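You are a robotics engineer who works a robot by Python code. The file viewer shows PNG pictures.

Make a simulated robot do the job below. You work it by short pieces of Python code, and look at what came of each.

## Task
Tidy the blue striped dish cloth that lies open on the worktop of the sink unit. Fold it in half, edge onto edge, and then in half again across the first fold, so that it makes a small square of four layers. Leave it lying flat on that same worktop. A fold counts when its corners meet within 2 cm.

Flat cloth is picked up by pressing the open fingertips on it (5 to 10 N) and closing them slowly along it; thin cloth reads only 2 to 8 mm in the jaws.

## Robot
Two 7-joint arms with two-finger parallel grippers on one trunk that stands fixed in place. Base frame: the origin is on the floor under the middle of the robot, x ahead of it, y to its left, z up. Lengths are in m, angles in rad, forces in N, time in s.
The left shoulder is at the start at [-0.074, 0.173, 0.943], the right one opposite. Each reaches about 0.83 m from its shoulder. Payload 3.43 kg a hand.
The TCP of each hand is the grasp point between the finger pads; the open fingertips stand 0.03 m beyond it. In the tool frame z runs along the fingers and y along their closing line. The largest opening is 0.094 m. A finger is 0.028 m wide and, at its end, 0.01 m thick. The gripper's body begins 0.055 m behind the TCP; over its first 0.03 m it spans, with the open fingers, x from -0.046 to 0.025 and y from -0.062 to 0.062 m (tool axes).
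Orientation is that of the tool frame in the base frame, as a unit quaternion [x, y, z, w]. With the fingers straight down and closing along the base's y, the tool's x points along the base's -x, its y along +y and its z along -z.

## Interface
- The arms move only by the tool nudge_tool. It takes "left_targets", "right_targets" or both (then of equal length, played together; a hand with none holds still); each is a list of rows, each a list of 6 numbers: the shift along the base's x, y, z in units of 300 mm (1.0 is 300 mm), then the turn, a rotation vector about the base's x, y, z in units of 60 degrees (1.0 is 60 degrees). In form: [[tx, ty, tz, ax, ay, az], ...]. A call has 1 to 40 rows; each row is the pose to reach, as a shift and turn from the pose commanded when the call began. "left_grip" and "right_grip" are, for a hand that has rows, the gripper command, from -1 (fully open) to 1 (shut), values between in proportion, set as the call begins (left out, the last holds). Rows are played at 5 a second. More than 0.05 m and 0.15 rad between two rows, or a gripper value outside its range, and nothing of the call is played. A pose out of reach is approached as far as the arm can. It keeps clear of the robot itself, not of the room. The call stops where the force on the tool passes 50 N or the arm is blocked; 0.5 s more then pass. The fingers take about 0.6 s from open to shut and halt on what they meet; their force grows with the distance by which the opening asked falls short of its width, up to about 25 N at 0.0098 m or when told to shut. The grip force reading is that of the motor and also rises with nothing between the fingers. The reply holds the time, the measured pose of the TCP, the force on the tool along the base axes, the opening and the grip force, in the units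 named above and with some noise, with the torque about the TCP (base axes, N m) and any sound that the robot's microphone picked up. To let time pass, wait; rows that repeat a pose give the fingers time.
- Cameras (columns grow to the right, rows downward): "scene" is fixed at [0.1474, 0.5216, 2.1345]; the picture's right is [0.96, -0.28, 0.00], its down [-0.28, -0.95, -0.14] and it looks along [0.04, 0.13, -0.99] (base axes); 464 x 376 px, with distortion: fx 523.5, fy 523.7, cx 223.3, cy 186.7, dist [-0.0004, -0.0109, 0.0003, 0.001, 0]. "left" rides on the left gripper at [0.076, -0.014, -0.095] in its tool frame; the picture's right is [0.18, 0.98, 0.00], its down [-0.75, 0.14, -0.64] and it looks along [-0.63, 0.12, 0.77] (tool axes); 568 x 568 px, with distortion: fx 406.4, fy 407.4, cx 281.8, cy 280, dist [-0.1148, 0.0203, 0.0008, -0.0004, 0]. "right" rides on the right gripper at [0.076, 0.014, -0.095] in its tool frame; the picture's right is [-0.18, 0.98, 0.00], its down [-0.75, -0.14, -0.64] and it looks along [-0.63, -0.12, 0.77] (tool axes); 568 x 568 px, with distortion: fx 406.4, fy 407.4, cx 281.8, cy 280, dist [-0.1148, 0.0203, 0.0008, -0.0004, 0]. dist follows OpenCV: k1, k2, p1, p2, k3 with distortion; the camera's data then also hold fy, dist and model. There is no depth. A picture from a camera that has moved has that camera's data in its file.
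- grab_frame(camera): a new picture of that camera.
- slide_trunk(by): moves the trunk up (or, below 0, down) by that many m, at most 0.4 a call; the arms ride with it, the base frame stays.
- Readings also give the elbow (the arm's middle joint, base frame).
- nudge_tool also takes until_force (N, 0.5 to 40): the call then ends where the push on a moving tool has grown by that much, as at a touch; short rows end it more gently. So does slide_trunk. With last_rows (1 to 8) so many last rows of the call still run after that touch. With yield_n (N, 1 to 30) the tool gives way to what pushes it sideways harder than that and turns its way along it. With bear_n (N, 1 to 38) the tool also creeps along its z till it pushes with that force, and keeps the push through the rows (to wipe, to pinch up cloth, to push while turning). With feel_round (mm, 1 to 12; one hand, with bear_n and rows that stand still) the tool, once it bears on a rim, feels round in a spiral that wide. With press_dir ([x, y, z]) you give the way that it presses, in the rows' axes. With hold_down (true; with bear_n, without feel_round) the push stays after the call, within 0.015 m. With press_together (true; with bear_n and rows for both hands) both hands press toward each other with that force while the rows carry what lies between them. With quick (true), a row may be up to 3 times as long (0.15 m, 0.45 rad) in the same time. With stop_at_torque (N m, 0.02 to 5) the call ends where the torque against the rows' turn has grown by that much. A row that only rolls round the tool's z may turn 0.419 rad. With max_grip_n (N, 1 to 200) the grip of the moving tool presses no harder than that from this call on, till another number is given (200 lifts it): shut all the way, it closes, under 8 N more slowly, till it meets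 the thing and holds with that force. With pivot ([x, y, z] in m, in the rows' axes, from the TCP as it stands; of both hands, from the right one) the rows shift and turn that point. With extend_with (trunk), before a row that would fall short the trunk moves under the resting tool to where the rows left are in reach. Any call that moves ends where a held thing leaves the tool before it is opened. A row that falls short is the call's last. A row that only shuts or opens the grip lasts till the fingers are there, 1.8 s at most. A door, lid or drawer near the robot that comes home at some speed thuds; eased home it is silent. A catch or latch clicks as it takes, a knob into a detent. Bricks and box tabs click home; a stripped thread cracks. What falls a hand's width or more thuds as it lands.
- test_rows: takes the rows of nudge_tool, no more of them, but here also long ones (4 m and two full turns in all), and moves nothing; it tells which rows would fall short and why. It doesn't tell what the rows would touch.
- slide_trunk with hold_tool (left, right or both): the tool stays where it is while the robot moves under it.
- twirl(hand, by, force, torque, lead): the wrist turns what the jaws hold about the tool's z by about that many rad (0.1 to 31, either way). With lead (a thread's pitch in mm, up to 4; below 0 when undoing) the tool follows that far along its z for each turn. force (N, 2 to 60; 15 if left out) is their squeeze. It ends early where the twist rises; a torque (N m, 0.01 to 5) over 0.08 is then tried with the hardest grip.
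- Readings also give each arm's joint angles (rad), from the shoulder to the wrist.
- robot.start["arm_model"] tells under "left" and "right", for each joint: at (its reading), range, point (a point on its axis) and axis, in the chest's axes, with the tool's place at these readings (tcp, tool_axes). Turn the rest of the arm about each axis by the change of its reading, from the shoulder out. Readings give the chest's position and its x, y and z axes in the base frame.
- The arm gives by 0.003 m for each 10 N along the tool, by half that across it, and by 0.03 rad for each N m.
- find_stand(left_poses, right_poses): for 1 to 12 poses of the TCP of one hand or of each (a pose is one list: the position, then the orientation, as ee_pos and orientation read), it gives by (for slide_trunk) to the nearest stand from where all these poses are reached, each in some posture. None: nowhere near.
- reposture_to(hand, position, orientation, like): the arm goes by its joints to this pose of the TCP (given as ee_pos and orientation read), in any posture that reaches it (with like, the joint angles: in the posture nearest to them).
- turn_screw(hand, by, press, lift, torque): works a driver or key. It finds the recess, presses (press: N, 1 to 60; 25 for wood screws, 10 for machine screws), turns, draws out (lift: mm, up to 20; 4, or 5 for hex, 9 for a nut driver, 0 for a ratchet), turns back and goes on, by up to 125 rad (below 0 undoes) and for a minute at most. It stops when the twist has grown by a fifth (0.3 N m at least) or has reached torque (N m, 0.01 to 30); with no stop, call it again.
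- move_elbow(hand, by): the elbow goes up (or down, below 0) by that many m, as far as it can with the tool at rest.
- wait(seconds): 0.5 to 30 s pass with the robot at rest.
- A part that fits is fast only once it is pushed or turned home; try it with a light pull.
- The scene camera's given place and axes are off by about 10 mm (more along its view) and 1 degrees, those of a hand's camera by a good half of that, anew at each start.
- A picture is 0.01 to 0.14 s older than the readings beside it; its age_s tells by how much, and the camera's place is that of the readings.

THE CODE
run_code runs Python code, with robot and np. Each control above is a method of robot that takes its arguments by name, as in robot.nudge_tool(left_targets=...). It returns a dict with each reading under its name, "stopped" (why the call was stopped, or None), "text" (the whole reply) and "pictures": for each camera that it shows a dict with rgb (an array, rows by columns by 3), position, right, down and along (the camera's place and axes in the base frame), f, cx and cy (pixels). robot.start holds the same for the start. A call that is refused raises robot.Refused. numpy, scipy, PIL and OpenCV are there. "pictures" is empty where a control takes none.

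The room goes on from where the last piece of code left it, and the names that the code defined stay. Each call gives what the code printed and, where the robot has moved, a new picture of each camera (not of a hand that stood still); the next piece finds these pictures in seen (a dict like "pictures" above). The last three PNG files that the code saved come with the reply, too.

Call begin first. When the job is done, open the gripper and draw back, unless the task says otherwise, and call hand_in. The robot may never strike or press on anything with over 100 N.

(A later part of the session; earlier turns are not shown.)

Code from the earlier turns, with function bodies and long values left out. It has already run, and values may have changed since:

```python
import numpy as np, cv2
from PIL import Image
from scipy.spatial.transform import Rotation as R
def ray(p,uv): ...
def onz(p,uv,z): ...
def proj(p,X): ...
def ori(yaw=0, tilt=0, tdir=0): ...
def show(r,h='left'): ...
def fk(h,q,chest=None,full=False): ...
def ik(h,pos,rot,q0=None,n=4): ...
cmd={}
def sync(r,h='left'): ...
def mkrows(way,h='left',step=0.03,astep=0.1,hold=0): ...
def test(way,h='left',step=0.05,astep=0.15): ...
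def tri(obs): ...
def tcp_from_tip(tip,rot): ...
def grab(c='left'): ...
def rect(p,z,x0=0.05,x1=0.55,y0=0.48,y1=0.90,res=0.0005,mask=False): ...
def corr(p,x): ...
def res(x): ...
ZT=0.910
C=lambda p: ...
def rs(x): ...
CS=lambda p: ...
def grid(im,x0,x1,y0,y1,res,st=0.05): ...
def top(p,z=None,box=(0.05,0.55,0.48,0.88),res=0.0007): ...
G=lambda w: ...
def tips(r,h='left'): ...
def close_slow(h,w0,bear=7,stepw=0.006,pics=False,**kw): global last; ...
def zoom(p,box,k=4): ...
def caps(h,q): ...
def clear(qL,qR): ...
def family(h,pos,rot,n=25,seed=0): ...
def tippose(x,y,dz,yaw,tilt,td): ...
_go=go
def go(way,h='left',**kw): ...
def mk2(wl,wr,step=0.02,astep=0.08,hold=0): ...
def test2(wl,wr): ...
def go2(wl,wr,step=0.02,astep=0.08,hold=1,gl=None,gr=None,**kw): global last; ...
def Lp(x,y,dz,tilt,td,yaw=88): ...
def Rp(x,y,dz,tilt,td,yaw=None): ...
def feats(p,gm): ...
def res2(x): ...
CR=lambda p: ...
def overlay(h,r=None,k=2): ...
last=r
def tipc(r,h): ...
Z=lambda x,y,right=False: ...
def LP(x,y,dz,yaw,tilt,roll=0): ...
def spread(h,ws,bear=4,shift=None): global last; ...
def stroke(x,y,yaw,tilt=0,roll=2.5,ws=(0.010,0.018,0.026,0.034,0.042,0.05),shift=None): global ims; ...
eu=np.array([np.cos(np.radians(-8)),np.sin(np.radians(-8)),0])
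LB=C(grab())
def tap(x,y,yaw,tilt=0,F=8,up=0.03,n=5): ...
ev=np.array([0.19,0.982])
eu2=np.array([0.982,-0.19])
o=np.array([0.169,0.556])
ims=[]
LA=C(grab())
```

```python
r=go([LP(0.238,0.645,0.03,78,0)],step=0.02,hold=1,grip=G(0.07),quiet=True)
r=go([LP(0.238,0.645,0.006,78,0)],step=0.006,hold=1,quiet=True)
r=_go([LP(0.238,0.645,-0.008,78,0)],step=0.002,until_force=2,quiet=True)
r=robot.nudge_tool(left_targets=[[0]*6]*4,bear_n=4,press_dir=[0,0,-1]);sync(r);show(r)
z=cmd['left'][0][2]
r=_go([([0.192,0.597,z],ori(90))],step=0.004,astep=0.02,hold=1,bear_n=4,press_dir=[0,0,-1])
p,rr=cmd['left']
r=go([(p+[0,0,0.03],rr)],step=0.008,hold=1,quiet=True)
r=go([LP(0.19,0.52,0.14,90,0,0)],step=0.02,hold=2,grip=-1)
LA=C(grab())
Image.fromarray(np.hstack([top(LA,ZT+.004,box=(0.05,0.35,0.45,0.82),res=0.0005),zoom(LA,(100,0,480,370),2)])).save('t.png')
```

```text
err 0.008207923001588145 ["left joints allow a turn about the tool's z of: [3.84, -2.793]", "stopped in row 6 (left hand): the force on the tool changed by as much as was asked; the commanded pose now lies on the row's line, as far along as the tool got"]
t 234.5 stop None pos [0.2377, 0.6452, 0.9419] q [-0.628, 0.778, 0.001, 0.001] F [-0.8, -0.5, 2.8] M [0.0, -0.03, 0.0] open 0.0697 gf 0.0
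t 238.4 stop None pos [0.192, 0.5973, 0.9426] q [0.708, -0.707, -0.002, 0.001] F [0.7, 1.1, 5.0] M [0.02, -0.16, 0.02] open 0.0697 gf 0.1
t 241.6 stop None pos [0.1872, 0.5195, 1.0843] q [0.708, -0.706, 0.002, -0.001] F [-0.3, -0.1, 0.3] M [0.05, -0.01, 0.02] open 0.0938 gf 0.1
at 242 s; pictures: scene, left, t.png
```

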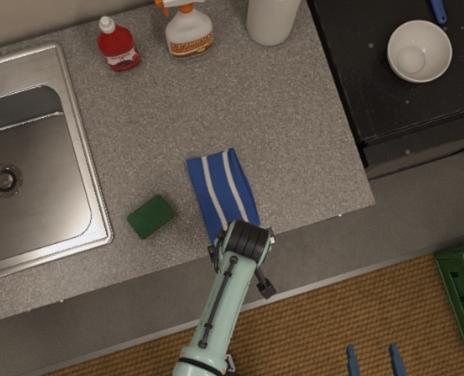

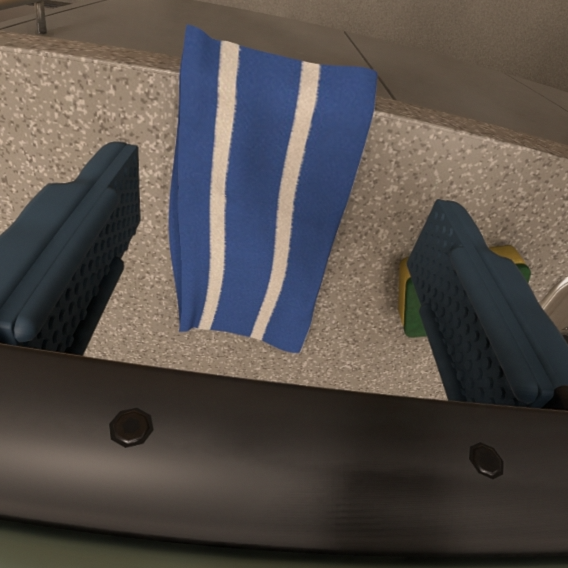

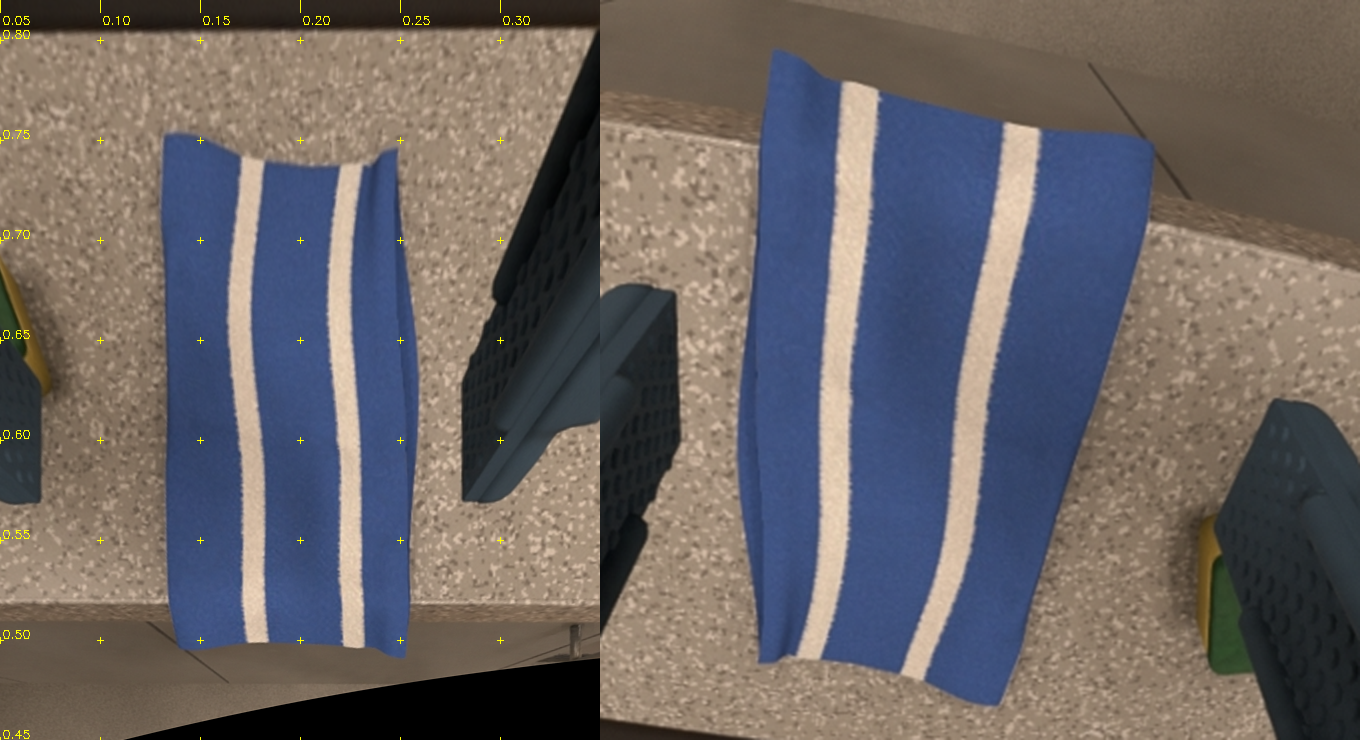

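```python
def FP(x,y,z,tilt,yaw=0):
    rot=R.from_euler('z',yaw,degrees=True)*ori(0,tilt,90)
    return tcp_from_tip([x,y,z],rot),rot
pre=[FP(0.2,0.48,1.02,0),FP(0.2,0.46,1.0,58),FP(0.2,0.46,0.93,58)]
path=[FP(0.2,0.5145,0.914,58),FP(0.2,0.53,0.96,40),FP(0.2,0.57,0.995,20),FP(0.2,0.62,1.0,5),FP(0.2,0.68,0.97,0),FP(0.2,0.722,0.925,-3)]
test(pre+path)
r=go(pre[:1],step=0.03,hold=1,grip=G(0.05))
r=go(pre[1:],step=0.02,hold=2)
print(r['left_joint angles'],r['left_elbow'])
```

```text
left hand would fall short: row 19, 20 (row 19: joint 4 at its end (1 is at the shoulder); short by 0.012 m and 0.0 rad; another posture of the arm reaches the last pose; with extend_with the robot looks for a place from which the rows are in reach)
t 245.3 stop None pos [0.2012, 0.4807, 1.0472] q [0.001, 1.0, 0.0, 0.0] F [-0.6, 0.6, 0.1] M [-0.02, -0.01, 0.02] open 0.0503 gf 0.0
t 248.4 stop None pos [0.2039, 0.4355, 0.9999] q [0.001, 0.875, 0.485, -0.001] F [-0.3, 0.4, -0.6] M [0.02, 0.04, -0.04] open 0.0503 gf 0.1
err 0.0541512502575516 ['left hand out of reach, approached as far as the arm can: row 13 (row 13: joint 4 at its end (1 is at the shoulder); short by 0.018 m and 0.0 rad)', "left joints allow a turn about the tool's z of: [4.014, -1.92]"]
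[1.522, 0.035, 1.265, 2.56, -1.723, 1.265, 1.056] [0.0342, 0.3037, 1.352]
at 248 s; pictures: scene, left
```

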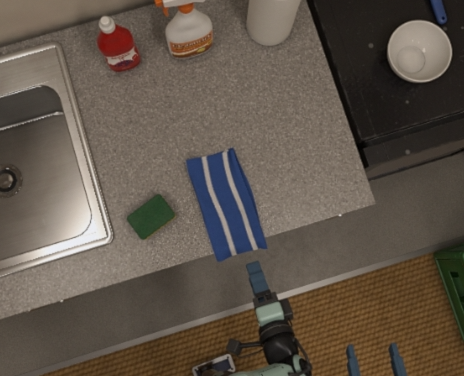

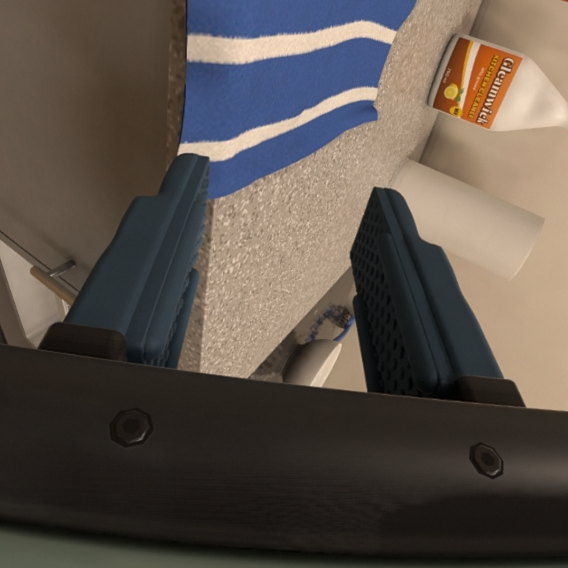

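```python
def LT(x,ly,lz,w,t=55):
    a=np.radians(t); return FP(x,ly+w/2*np.cos(a),lz+w/2*np.sin(a),t)
sync(last)
W=[LT(0.2,0.480,0.95,0.06),LT(0.2,0.480,0.888,0.06)]
t=test(W+[LT(0.2,0.513,0.888,0.06),LT(0.2,0.513,0.911,0.06),LT(0.2,0.513,0.911,0.0)]+path[1:])
if 'every row' in t['text']:
    r=go(W,step=0.008,hold=2,grip=G(0.06))
    print(tips(r),r['left_joint angles'])
    LS=C(grab())
    im=zoom(LS,(100,0,480,380),3).copy()
    for z_,col in((0.912,(255,0,0)),(0.902,(0,255,0)),(0.892,(255,255,0))):
        for u in proj(LS,[[x,0.498,z_] for x in(0.14,0.177,0.2,0.227,0.252)]): cv2.drawMarker(im,(int((u[0]-100+.5)*3),int((u[1]+.5)*3)),col,cv2.MARKER_CROSS,10,1)
    Image.fromarray(im).save('a.png')
```

```text
every row is in reach
t 251.5 stop None pos [0.2002, 0.4742, 0.9299] q [-0.002, 0.886, 0.464, 0.0] F [0.2, 0.3, -0.4] M [0.01, -0.02, -0.02] open 0.0605 gf 0.0
[[0.2103 0.4817 0.888 ]
 [0.1903 0.4816 0.8879]
 [0.21   0.5161 0.9377]
 [0.19   0.5161 0.9377]] [1.478, 0.421, 1.087, 2.517, -2.021, 1.463, 1.103]
at 252 s; pictures: scene, left, a.png
```

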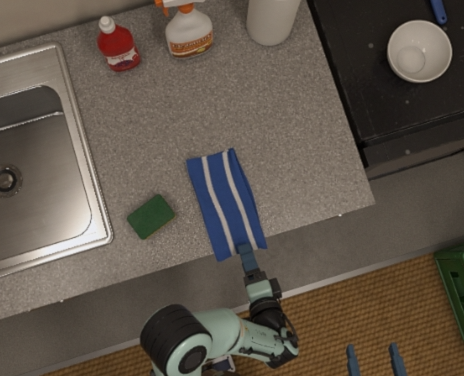

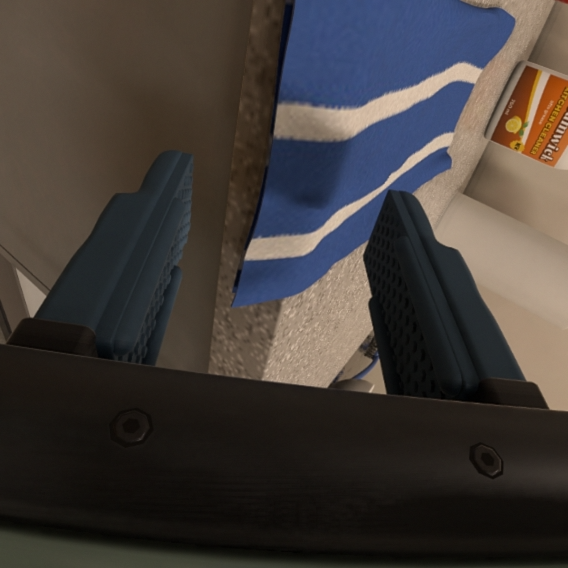

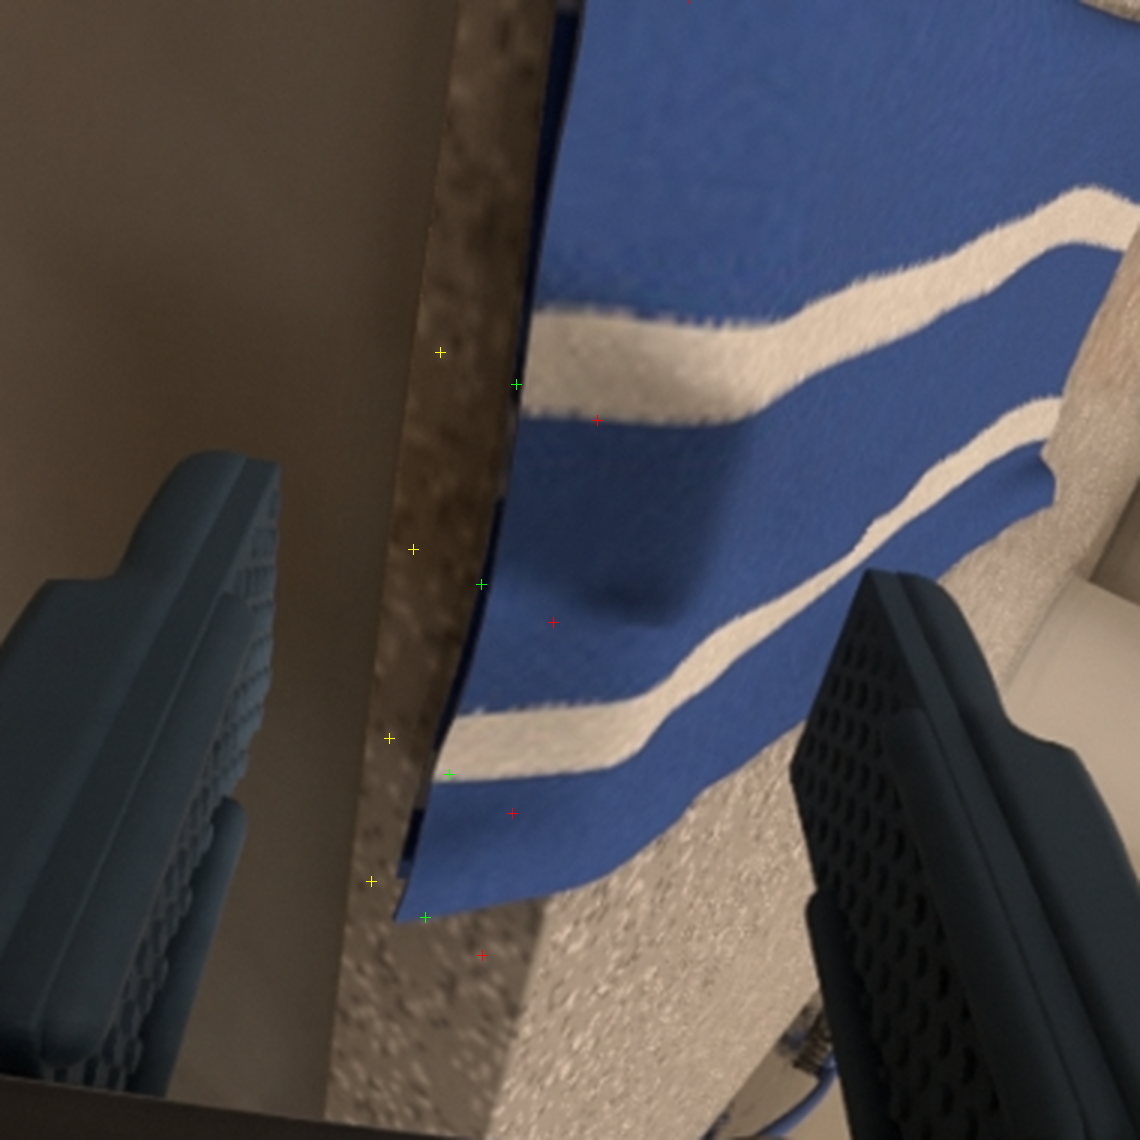

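```python
r=go([LT(0.2,0.484,0.884,0.06),LT(0.2,0.511,0.884,0.06)],step=0.004,hold=1,until_force=3);print(tips(r)[0])
ims=[grab()['rgb']]
r=go([LT(0.2,0.5125,0.898,0.06)],step=0.004,hold=1);print(tips(r)[0]);ims.append(grab()['rgb'])
r=go([LT(0.2,0.5125,0.910,0.06)],step=0.004,hold=1);print(tips(r)[0]);ims.append(grab()['rgb'])
Image.fromarray(np.hstack([i[:400] for i in ims])).save('a.png')
```

```text
t 253.8 stop None pos [0.1992, 0.5012, 0.9243] q [-0.002, 0.888, 0.46, -0.001] F [-0.2, 0.3, 0.1] M [0.0, 0.01, -0.03] open 0.0605 gf 0.2
[0.2092 0.5083 0.8823]
t 255.3 stop None pos [0.1992, 0.5058, 0.9399] q [0.003, 0.888, 0.46, 0.001] F [0.5, -0.1, 0.2] M [0.02, -0.02, 0.03] open 0.0605 gf 0.0
[0.2092 0.5128 0.8979]
t 256.4 stop None pos [0.2012, 0.507, 0.9535] q [-0.001, 0.886, 0.463, 0.0] F [0.1, -0.7, -0.3] M [-0.01, 0.02, -0.01] open 0.0605 gf 0.1
[0.2112 0.5144 0.9115]
at 256 s; pictures: scene, left, a.png
```

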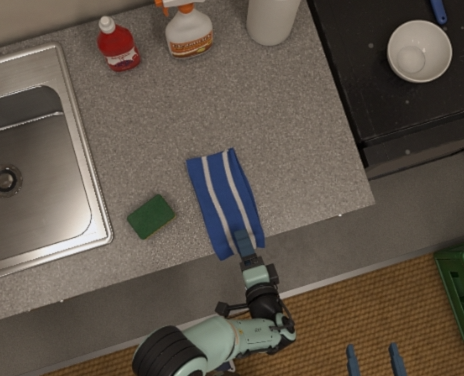

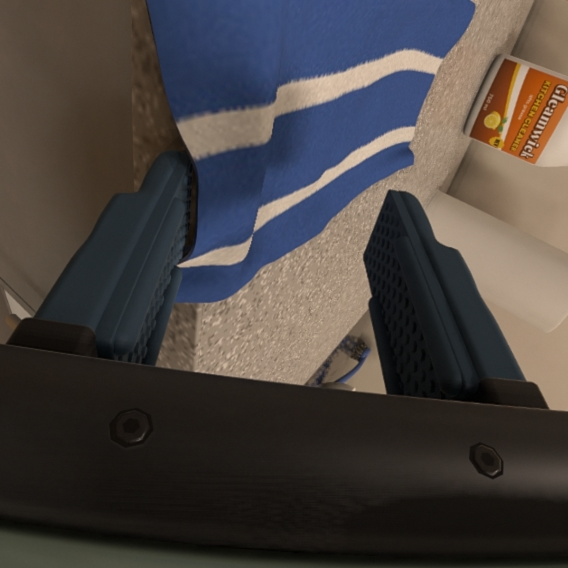

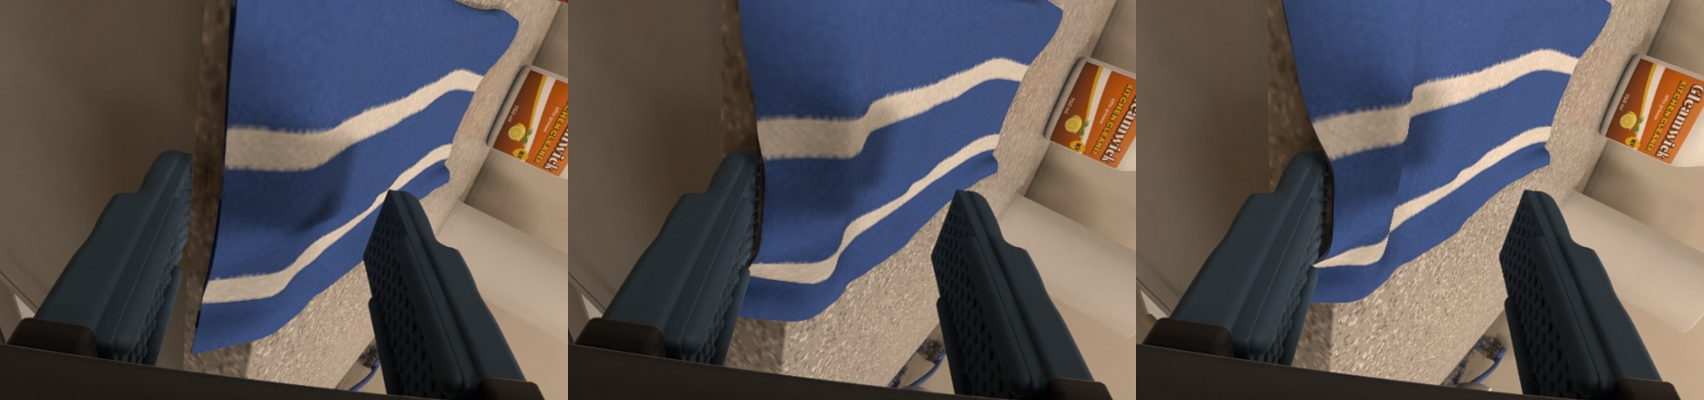

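```python
p=C(grab())
im=zoom(p,(120,80,340,330),5).copy()
P=np.array(last['left_ee_pos']);Rr=R.from_quat(last['left_orientation'])
for d in(0,0.01,0.02,0.03):
    for u in proj(p,[P+Rr.apply([a,-0.03,0.03-d]) for a in(-0.014,0,0.014)]): cv2.drawMarker(im,(int((u[0]-120+.5)*5),int((u[1]-80+.5)*5)),(0,255,0),cv2.MARKER_CROSS,10,1)
im=np.clip(255*(im/255.)**0.7,0,255).astype(np.uint8)
Image.fromarray(im).save('a.png')
```

```text
at 256 s; pictures: a.png
```

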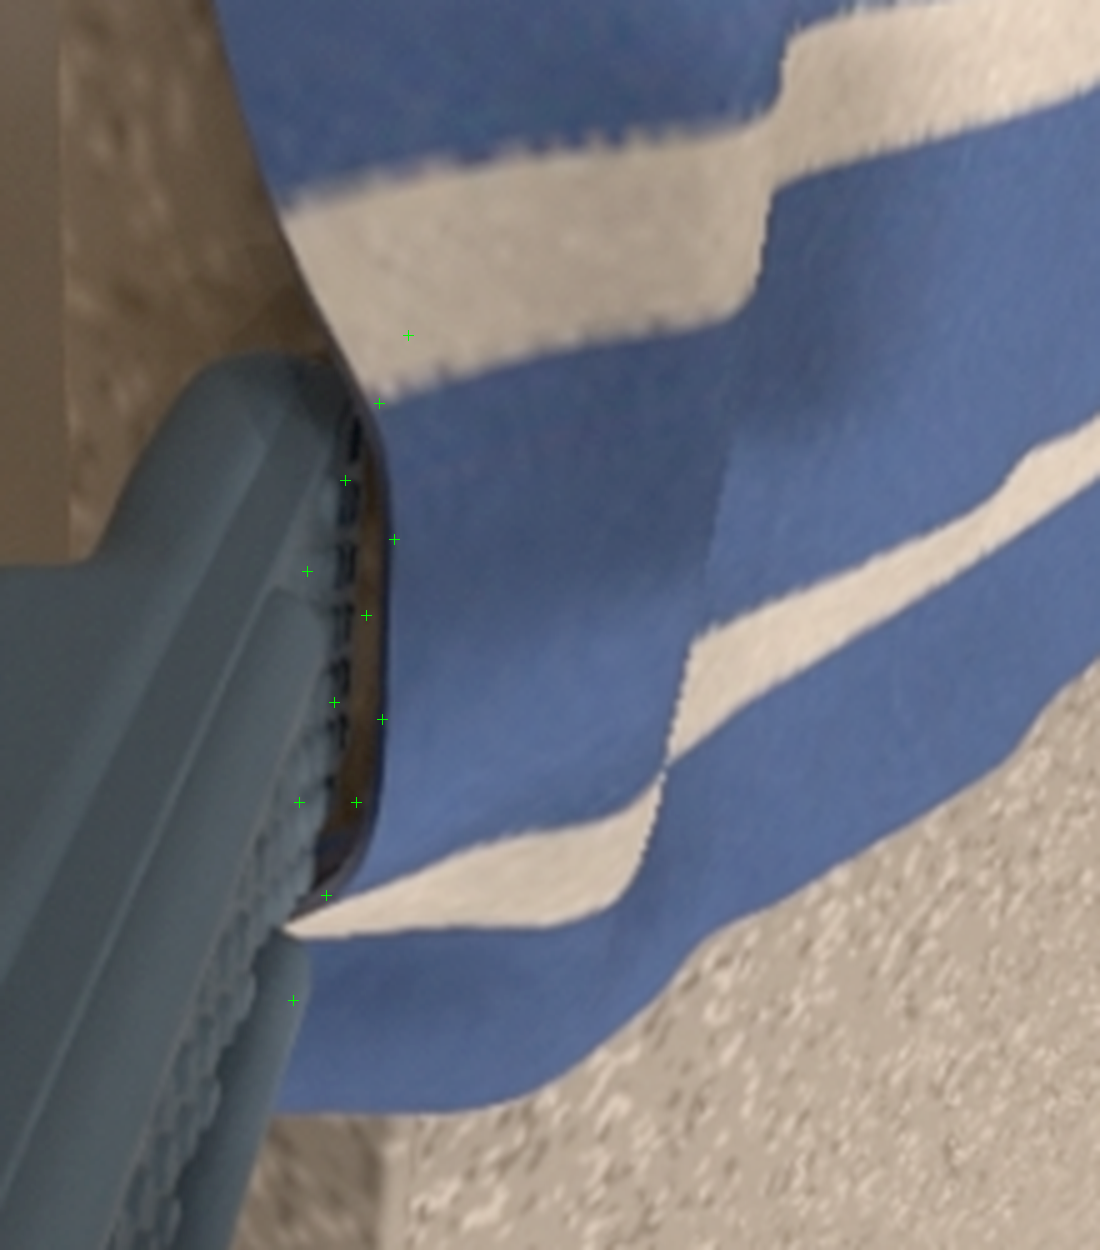

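```python
W=[LT(0.2,0.511,0.896,0.06),LT(0.2,0.511,0.888,0.06,65),LT(0.2,0.512,0.890,0.06,88)]
W2=[LT(0.2,0.513,0.911,0.06,88),LT(0.2,0.513,0.911,0.0,88),FP(0.2,0.517,0.935,70)]
t=test(W+W2+path[1:])
if 'every row' in t['text']:
    r=go(W,step=0.006,astep=0.05,hold=2)
    print(tips(r),r['left_joint angles'],r['left_elbow'])
```

```text
every row is in reach
t 260.2 stop None pos [0.1988, 0.4811, 0.9203] q [0.002, 0.72, 0.694, -0.001] F [0.2, 0.1, 0.0] M [-0.03, 0.01, 0.0] open 0.0605 gf 0.1
[[0.2087 0.51   0.8889]
 [0.1887 0.51   0.889 ]
 [0.209  0.5122 0.9494]
 [0.189  0.5122 0.9495]] [0.747, 0.714, 0.223, 2.452, -2.178, 2.014, 1.56] [0.1695, 0.3941, 1.2007]
at 260 s; pictures: scene, left
```

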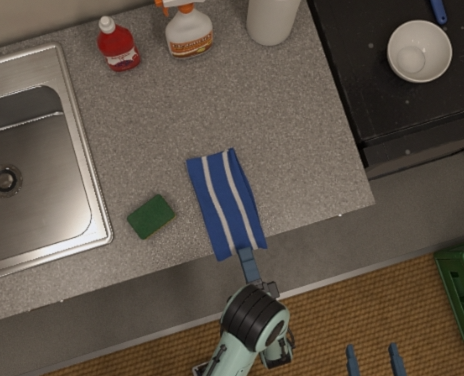

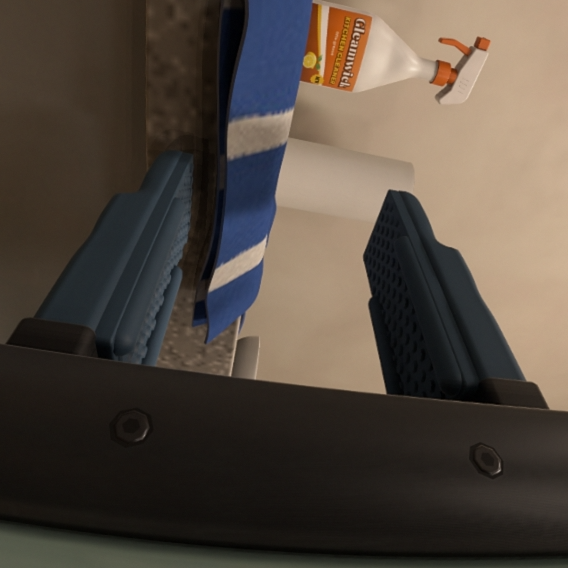

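```python
r=go([LT(0.2,0.5145,0.892,0.06,87)],step=0.003,hold=1);print(tips(r)[0]);ims=[grab()['rgb']]
r=go([LT(0.2,0.5145,0.902,0.06,87)],step=0.004,hold=1);print(tips(r)[0]);ims.append(grab()['rgb'])
r=go([LT(0.2,0.5145,0.910,0.06,87)],step=0.004,hold=1);print(tips(r)[0]);ims.append(grab()['rgb'])
Image.fromarray(np.hstack([cv2.resize(i[:400,80:400],None,fx=1.8,fy=1.8) for i in ims])).save('a.png')
```

```text
t 261.3 stop None pos [0.2011, 0.4863, 0.9233] q [-0.001, 0.724, 0.69, 0.0] F [0.2, 0.9, 0.3] M [0.01, -0.01, 0.01] open 0.0605 gf 0.1
[0.2111 0.5148 0.8917]
t 262.3 stop None pos [0.2002, 0.4861, 0.9322] q [0.001, 0.725, 0.688, 0.0] F [0.0, 0.7, 0.9] M [0.01, -0.01, -0.01] open 0.0605 gf 0.0
[0.2102 0.5145 0.9004]
t 263.4 stop None pos [0.1977, 0.4857, 0.9428] q [0.001, 0.725, 0.688, 0.0] F [0.1, 0.7, 0.2] M [0.01, 0.0, -0.01] open 0.0605 gf 0.0
[0.2077 0.5141 0.911 ]
at 263 s; pictures: scene, left, a.png
```

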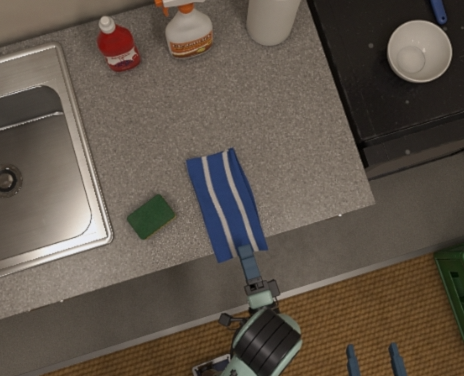

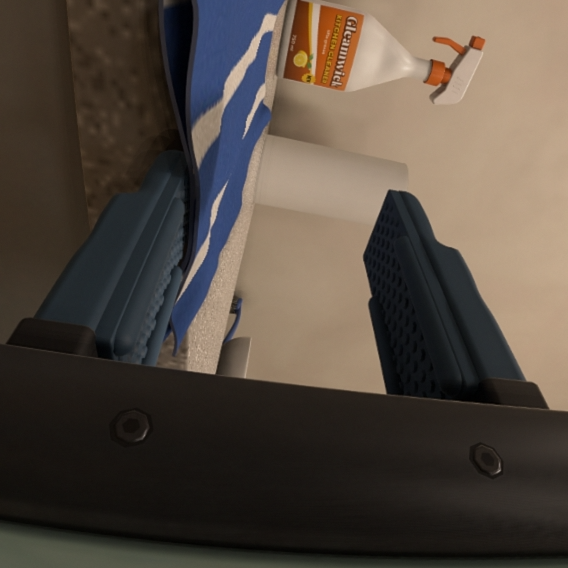

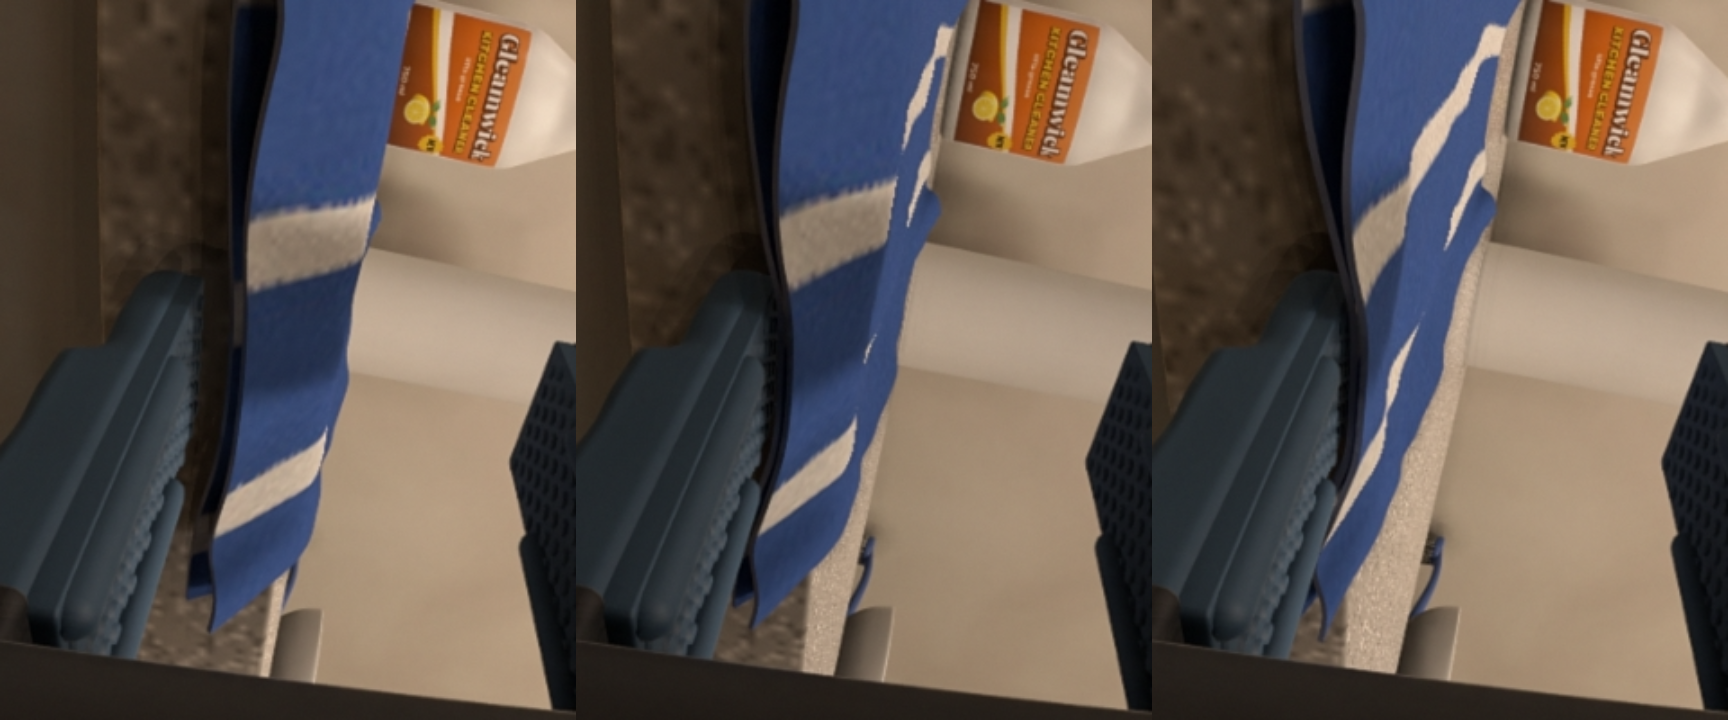

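```python
ims=[]
for w in(0.05,0.04,0.03,0.02,0.012,0.005):
    r=go([LT(0.199,0.5145,0.9095,w,87)],step=0.01,hold=1,grip=G(w),quiet=True);print(tips(r)[0],r['left_opening'],r['left_force'])
    ims.append(grab()['rgb'])
r=go([LT(0.199,0.5145,0.910,0.003,87)],hold=4,grip=1);print(tips(r))
Image.fromarray(np.hstack([i[:400,130:430] for i in ims])).save('a.png')
```

```text
[0.2097 0.515  0.9102] 0.0503 [-0.3, -0.9, -0.7]
[0.211  0.5138 0.9072] 0.0406 [-0.2, -0.1, -0.4]
[0.2088 0.5136 0.9107] 0.0304 [-0.8, -0.5, 0.3]
[0.207  0.5156 0.9081] 0.0203 [1.0, 0.0, 0.1]
[0.2123 0.5147 0.9107] 0.0124 [-0.2, 0.6, -0.2]
[0.2081 0.5153 0.9102] 0.0049 [0.0, 0.1, -0.7]
t 268.5 stop None pos [0.1983, 0.4854, 0.9109] q [-0.002, 0.726, 0.688, -0.002] F [-1.2, -0.5, 0.4] M [-0.02, -0.03, 0.0] open 0.0025 gf 24.4
[[0.2081 0.5153 0.908 ]
 [0.1881 0.5152 0.908 ]
 [0.2081 0.5155 0.9105]
 [0.1881 0.5154 0.9105]]
at 269 s; pictures: scene, left, a.png
```

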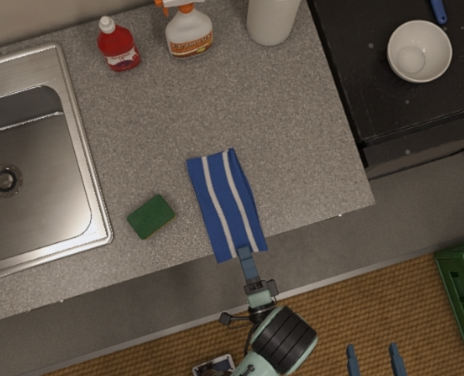

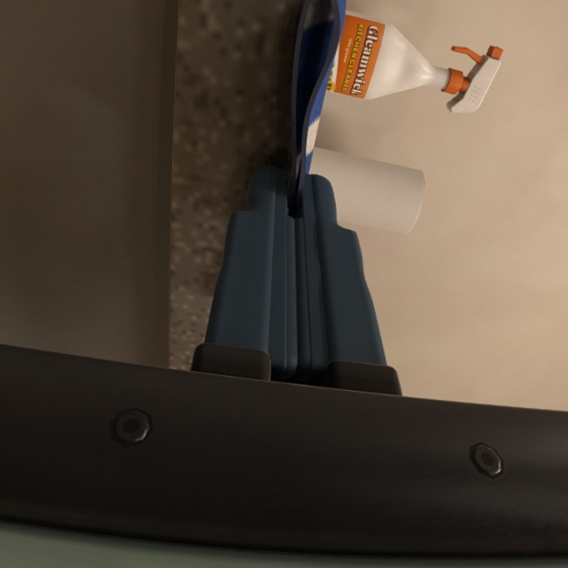

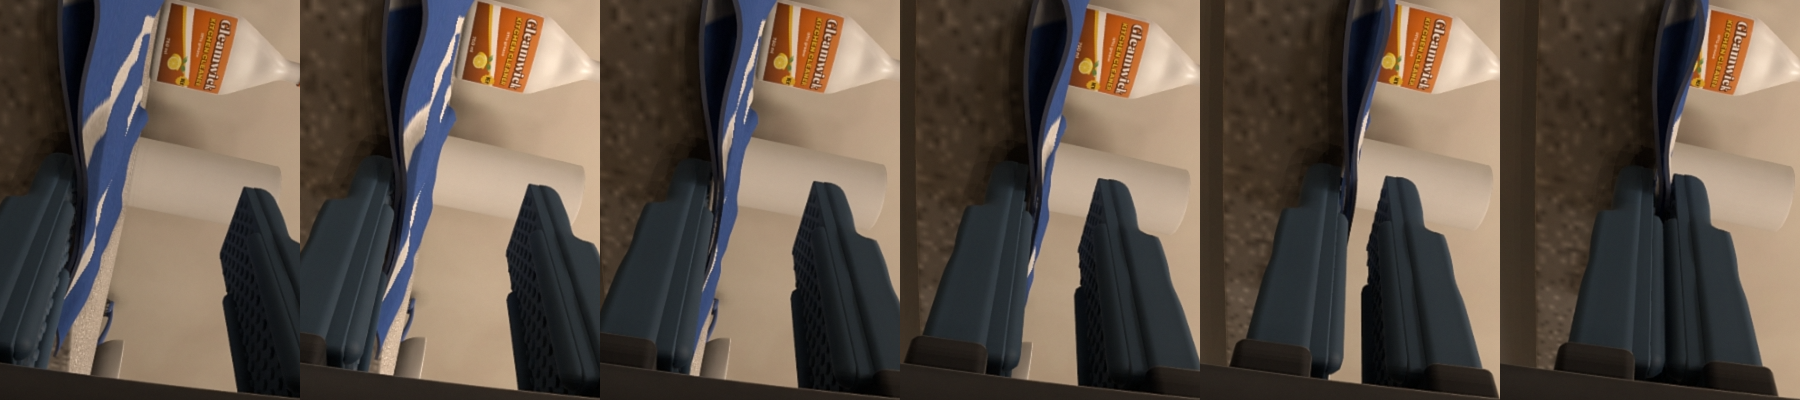

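```python
y0=0.5155;X=0.198
W=[FP(X,y0+0.001,0.92,78),FP(X,y0+0.004,0.932,60),FP(X,y0+0.015,0.954,30),FP(X,y0+0.04,0.983,0)]
t=test(W)
if 'every row' in t['text']:
    r=go(W[:2],step=0.006,astep=0.05,hold=1); a=grab()['rgb']
    r=go(W[2:],step=0.006,astep=0.05,hold=2)
    print(r['left_joint angles'])
    Wr=[Rp(0.33,0.45,0.10,58,95),Rp(0.31,0.53,0.05,60,92)]
    t=test(Wr,'right')
    if 'every row' in t['text']: r=go(Wr,'right',step=0.025,hold=2,grip=-1)
```

```text
every row is in reach
t 271.3 stop None pos [0.1987, 0.4917, 0.9481] q [-0.001, 0.866, 0.501, 0.002] F [0.4, 0.0, -0.5] M [0.05, -0.02, 0.01] open 0.0025 gf 24.8
t 276.5 stop None pos [0.1972, 0.5567, 1.0137] q [-0.001, 1.0, -0.001, 0.001] F [0.1, 0.4, -0.1] M [0.01, 0.0, 0.01] open 0.0025 gf 25.4
[0.665, 0.099, -0.333, 1.674, -0.11, 1.044, -0.962]
every row is in reach
t 279.8 stop None pos [0.3124, 0.504, 0.986] q [0.6, 0.625, 0.347, -0.359] F [-0.5, -0.2, 1.4] M [-0.01, 0.0, 0.0] open 0.0938 gf 0.1
at 280 s; pictures: scene, right, left
```

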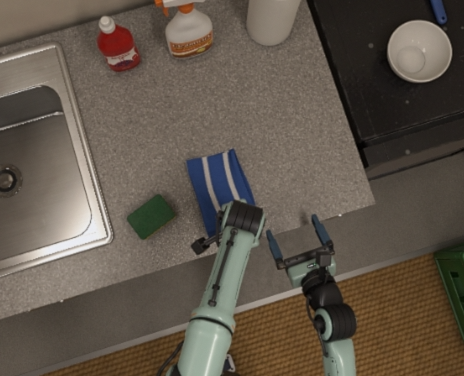

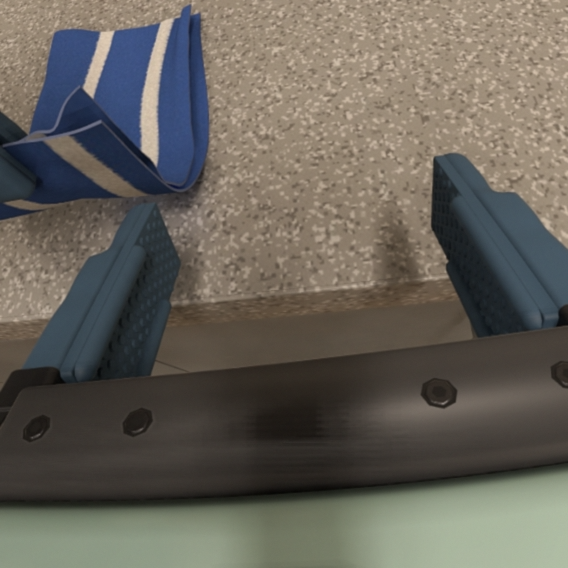

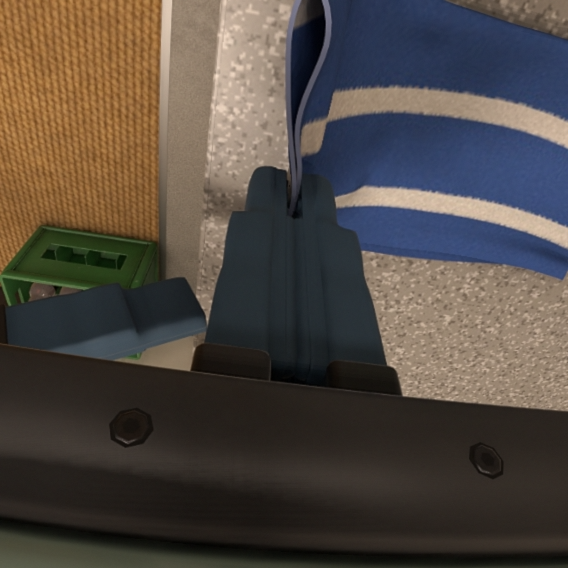

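```python
W=[FP(X,y0+0.08,0.995,-6),FP(X,y0+0.12,0.99,-10),FP(X,y0+0.16,0.968,-8)]
t=test(W)
if 'every row' in t['text']:
    r=go(W,step=0.005,astep=0.05,hold=2)
    print(r['left_joint angles'])
    Wr=[Rp(0.29,0.555,0.06,64,88)]
    t=test(Wr,'right')
    if 'every row' in t['text']: r=go(Wr,'right',step=0.02,hold=2)
    Image.fromarray(np.hstack([top(CS(grab('scene')),box=(0.05,0.35,0.48,0.82),res=0.0005),zoom(grab('right'),(0,0,340,340),2)]) if 0 else zoom(grab('right'),(0,0,340,340),3)).save('t.png')
```

```text
every row is in reach
t 285.7 stop None pos [0.1984, 0.6797, 0.9968] q [0.001, 0.997, -0.072, 0.001] F [0.7, 0.6, -0.6] M [0.04, 0.0, -0.01] open 0.0025 gf 25.2
[0.979, 0.597, -0.339, 0.846, 0.19, 1.504, -1.251]
every row is in reach
t 287.0 stop None pos [0.2875, 0.5271, 0.9927] q [0.611, 0.586, 0.381, -0.371] F [0.3, -0.5, 0.8] M [0.02, 0.02, 0.01] open 0.0938 gf 0.0
at 287 s; pictures: scene, right, left, t.png
```

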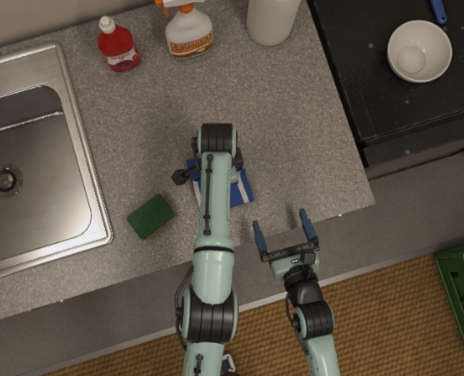

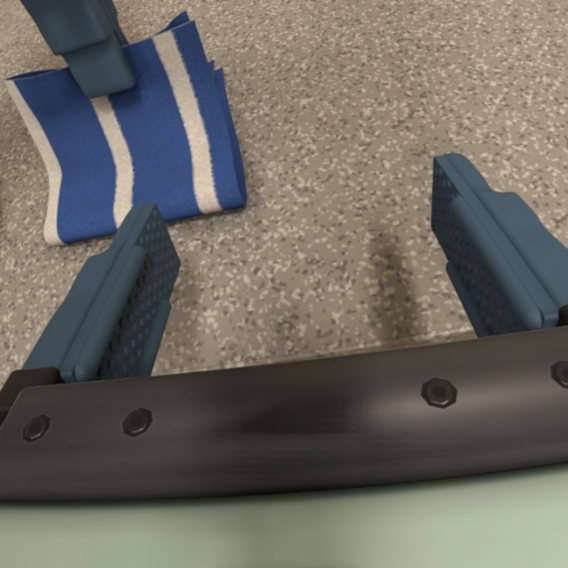

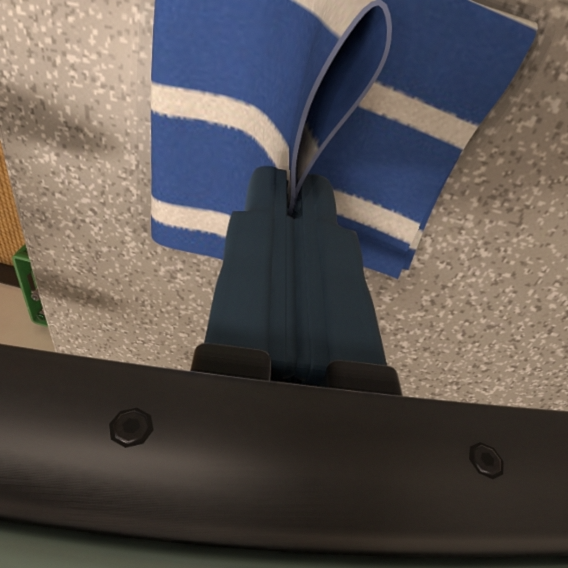

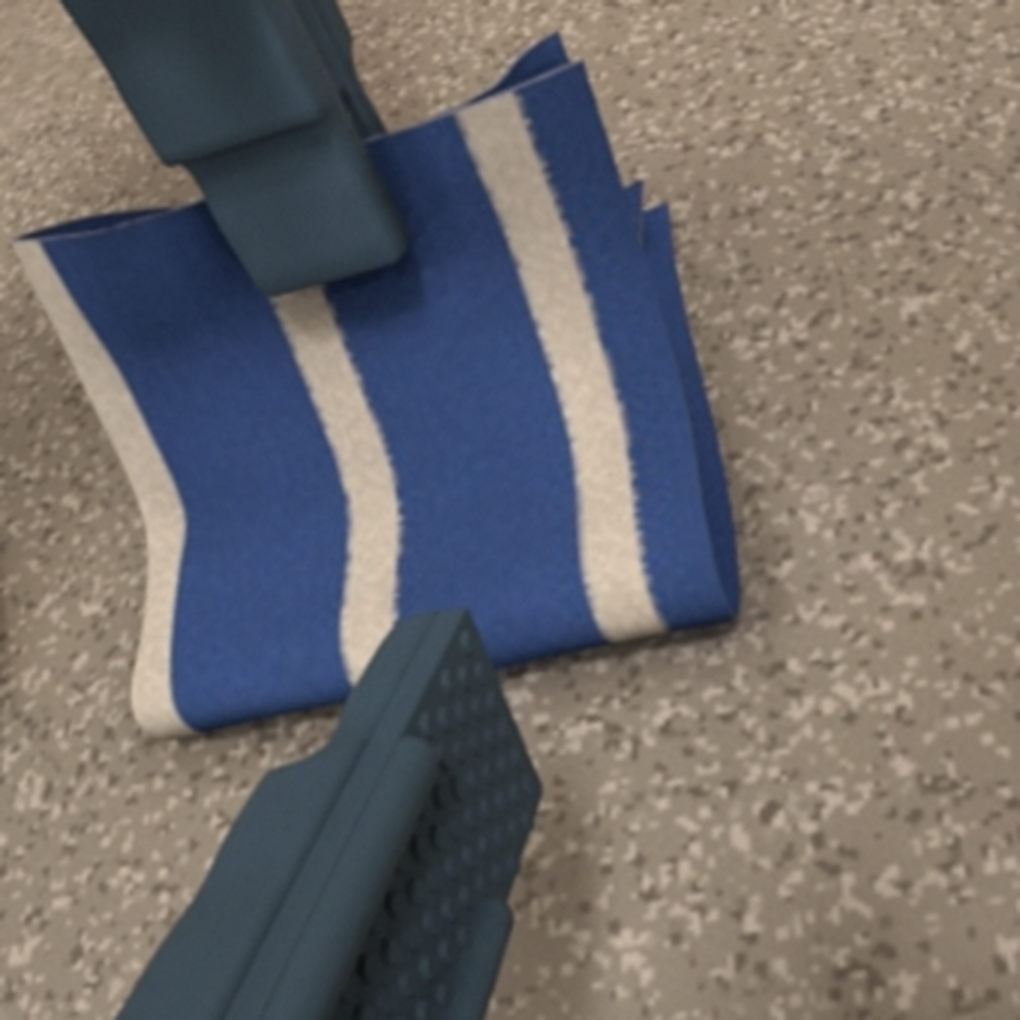

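```python
LA=C(grab());RA=CR(grab('right'))
print('far fold corner',onz(LA,[(537,30)],0.918),'far open',tri([(LA,(398,278)),(RA,(667/3,203/3))]),onz(LA,[(398,278)],0.912),onz(RA,[(667/3,203/3)],0.912))
print('far edge stripes',onz(LA,[(478,124),(463,150),(419,228),(414,249)],0.914))
print('held fold corner',tri([(LA,(385,4)),(RA,(17/3,238/3))]))
print('fold ends',onz(RA,[(738/3,612/3),(140/3,720/3)],0.918))
print('held open corner dir',[onz(RA,[(582/3,62/3)],z) for z in (0.975,0.985)])
Image.fromarray(np.hstack([top(CS(grab('scene')),box=(0.05,0.35,0.48,0.82),res=0.0005),top(LA,ZT+0.003,box=(0.05,0.35,0.48,0.82),res=0.0005)])).save('t.png')
```

```text
far fold corner [[0.1331 0.7476 0.918 ]] far open (array([0.2499, 0.7375, 0.9161]), [0.0017, 0.0017]) [[0.2546 0.7402 0.912 ]] [[0.2481 0.741  0.912 ]]
far edge stripes [[0.1704 0.7433 0.914 ]
 [0.182  0.7421 0.914 ]
 [0.2223 0.7385 0.914 ]
 [0.2341 0.7406 0.914 ]]
held fold corner (array([0.1355, 0.6891, 0.9803]), [0.0008, 0.0008])
fold ends [[0.2579 0.61   0.918 ]
 [0.1302 0.6156 0.918 ]]
held open corner dir [array([[0.2491, 0.6989, 0.975 ]]), array([[0.2527, 0.6809, 0.985 ]])]
at 287 s; pictures: t.png
```

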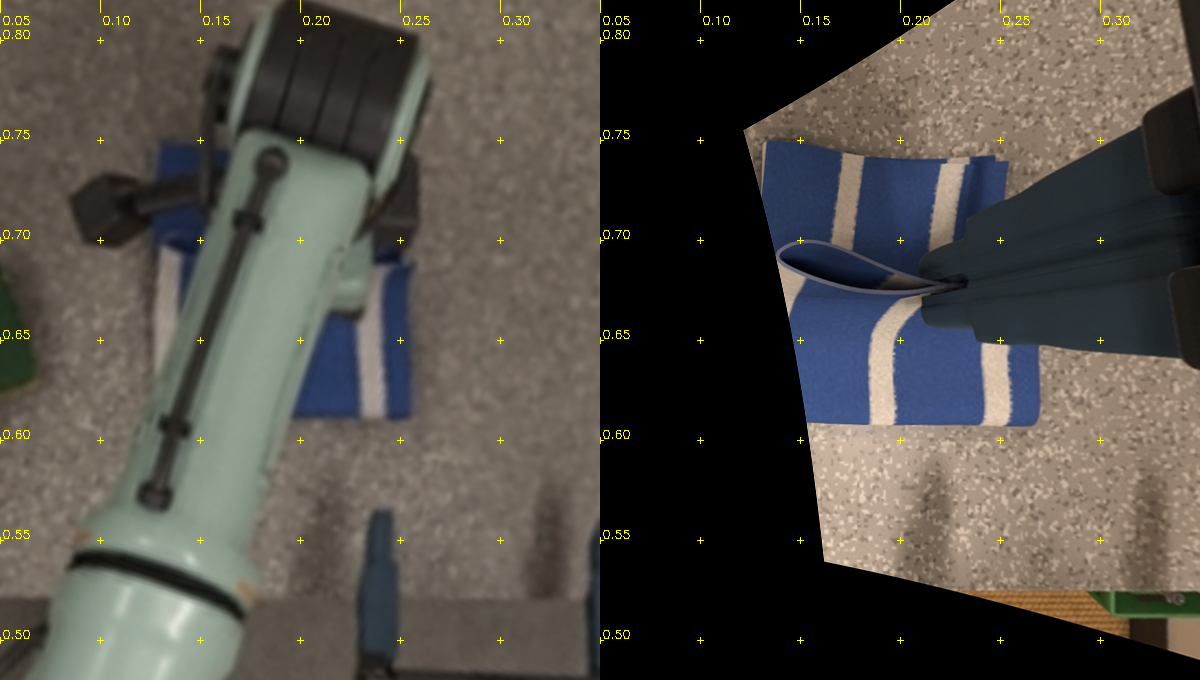

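```python
W=[FP(0.197,0.698,0.950,-7,-2),FP(0.196,0.713,0.932,-5,-2)]
t=test(W)
if 'every row' in t['text']:
    r=go(W,step=0.004,astep=0.05,hold=2)
    print(r['left_joint angles'],tipc(r,'left'))
    LA=C(grab());RA=CR(grab('right'))
    Image.fromarray(np.hstack([zoom(LA,(100,0,480,340),2),zoom(RA,(0,0,340,340),2)])).save('a.png')
    Image.fromarray(np.hstack([top(CS(grab('scene')),box=(0.08,0.3,0.56,0.8),res=0.0004),top(LA,ZT+0.003,box=(0.08,0.3,0.56,0.8),res=0.0004),top(RA,ZT+0.003,box=(0.08,0.3,0.56,0.8),res=0.0004)])).save('t.png')
```

```text
every row is in reach
t 290.0 stop None pos [0.1959, 0.7158, 0.9614] q [0.016, 0.999, -0.042, -0.002] F [-0.9, 0.2, 0.0] M [-0.01, -0.03, 0.01] open 0.0025 gf 24.5
[1.047, 0.747, -0.326, 0.649, 0.202, 1.497, -1.297] [0.1957 0.7133 0.9315]
at 290 s; pictures: scene, left, a.png, t.png
```

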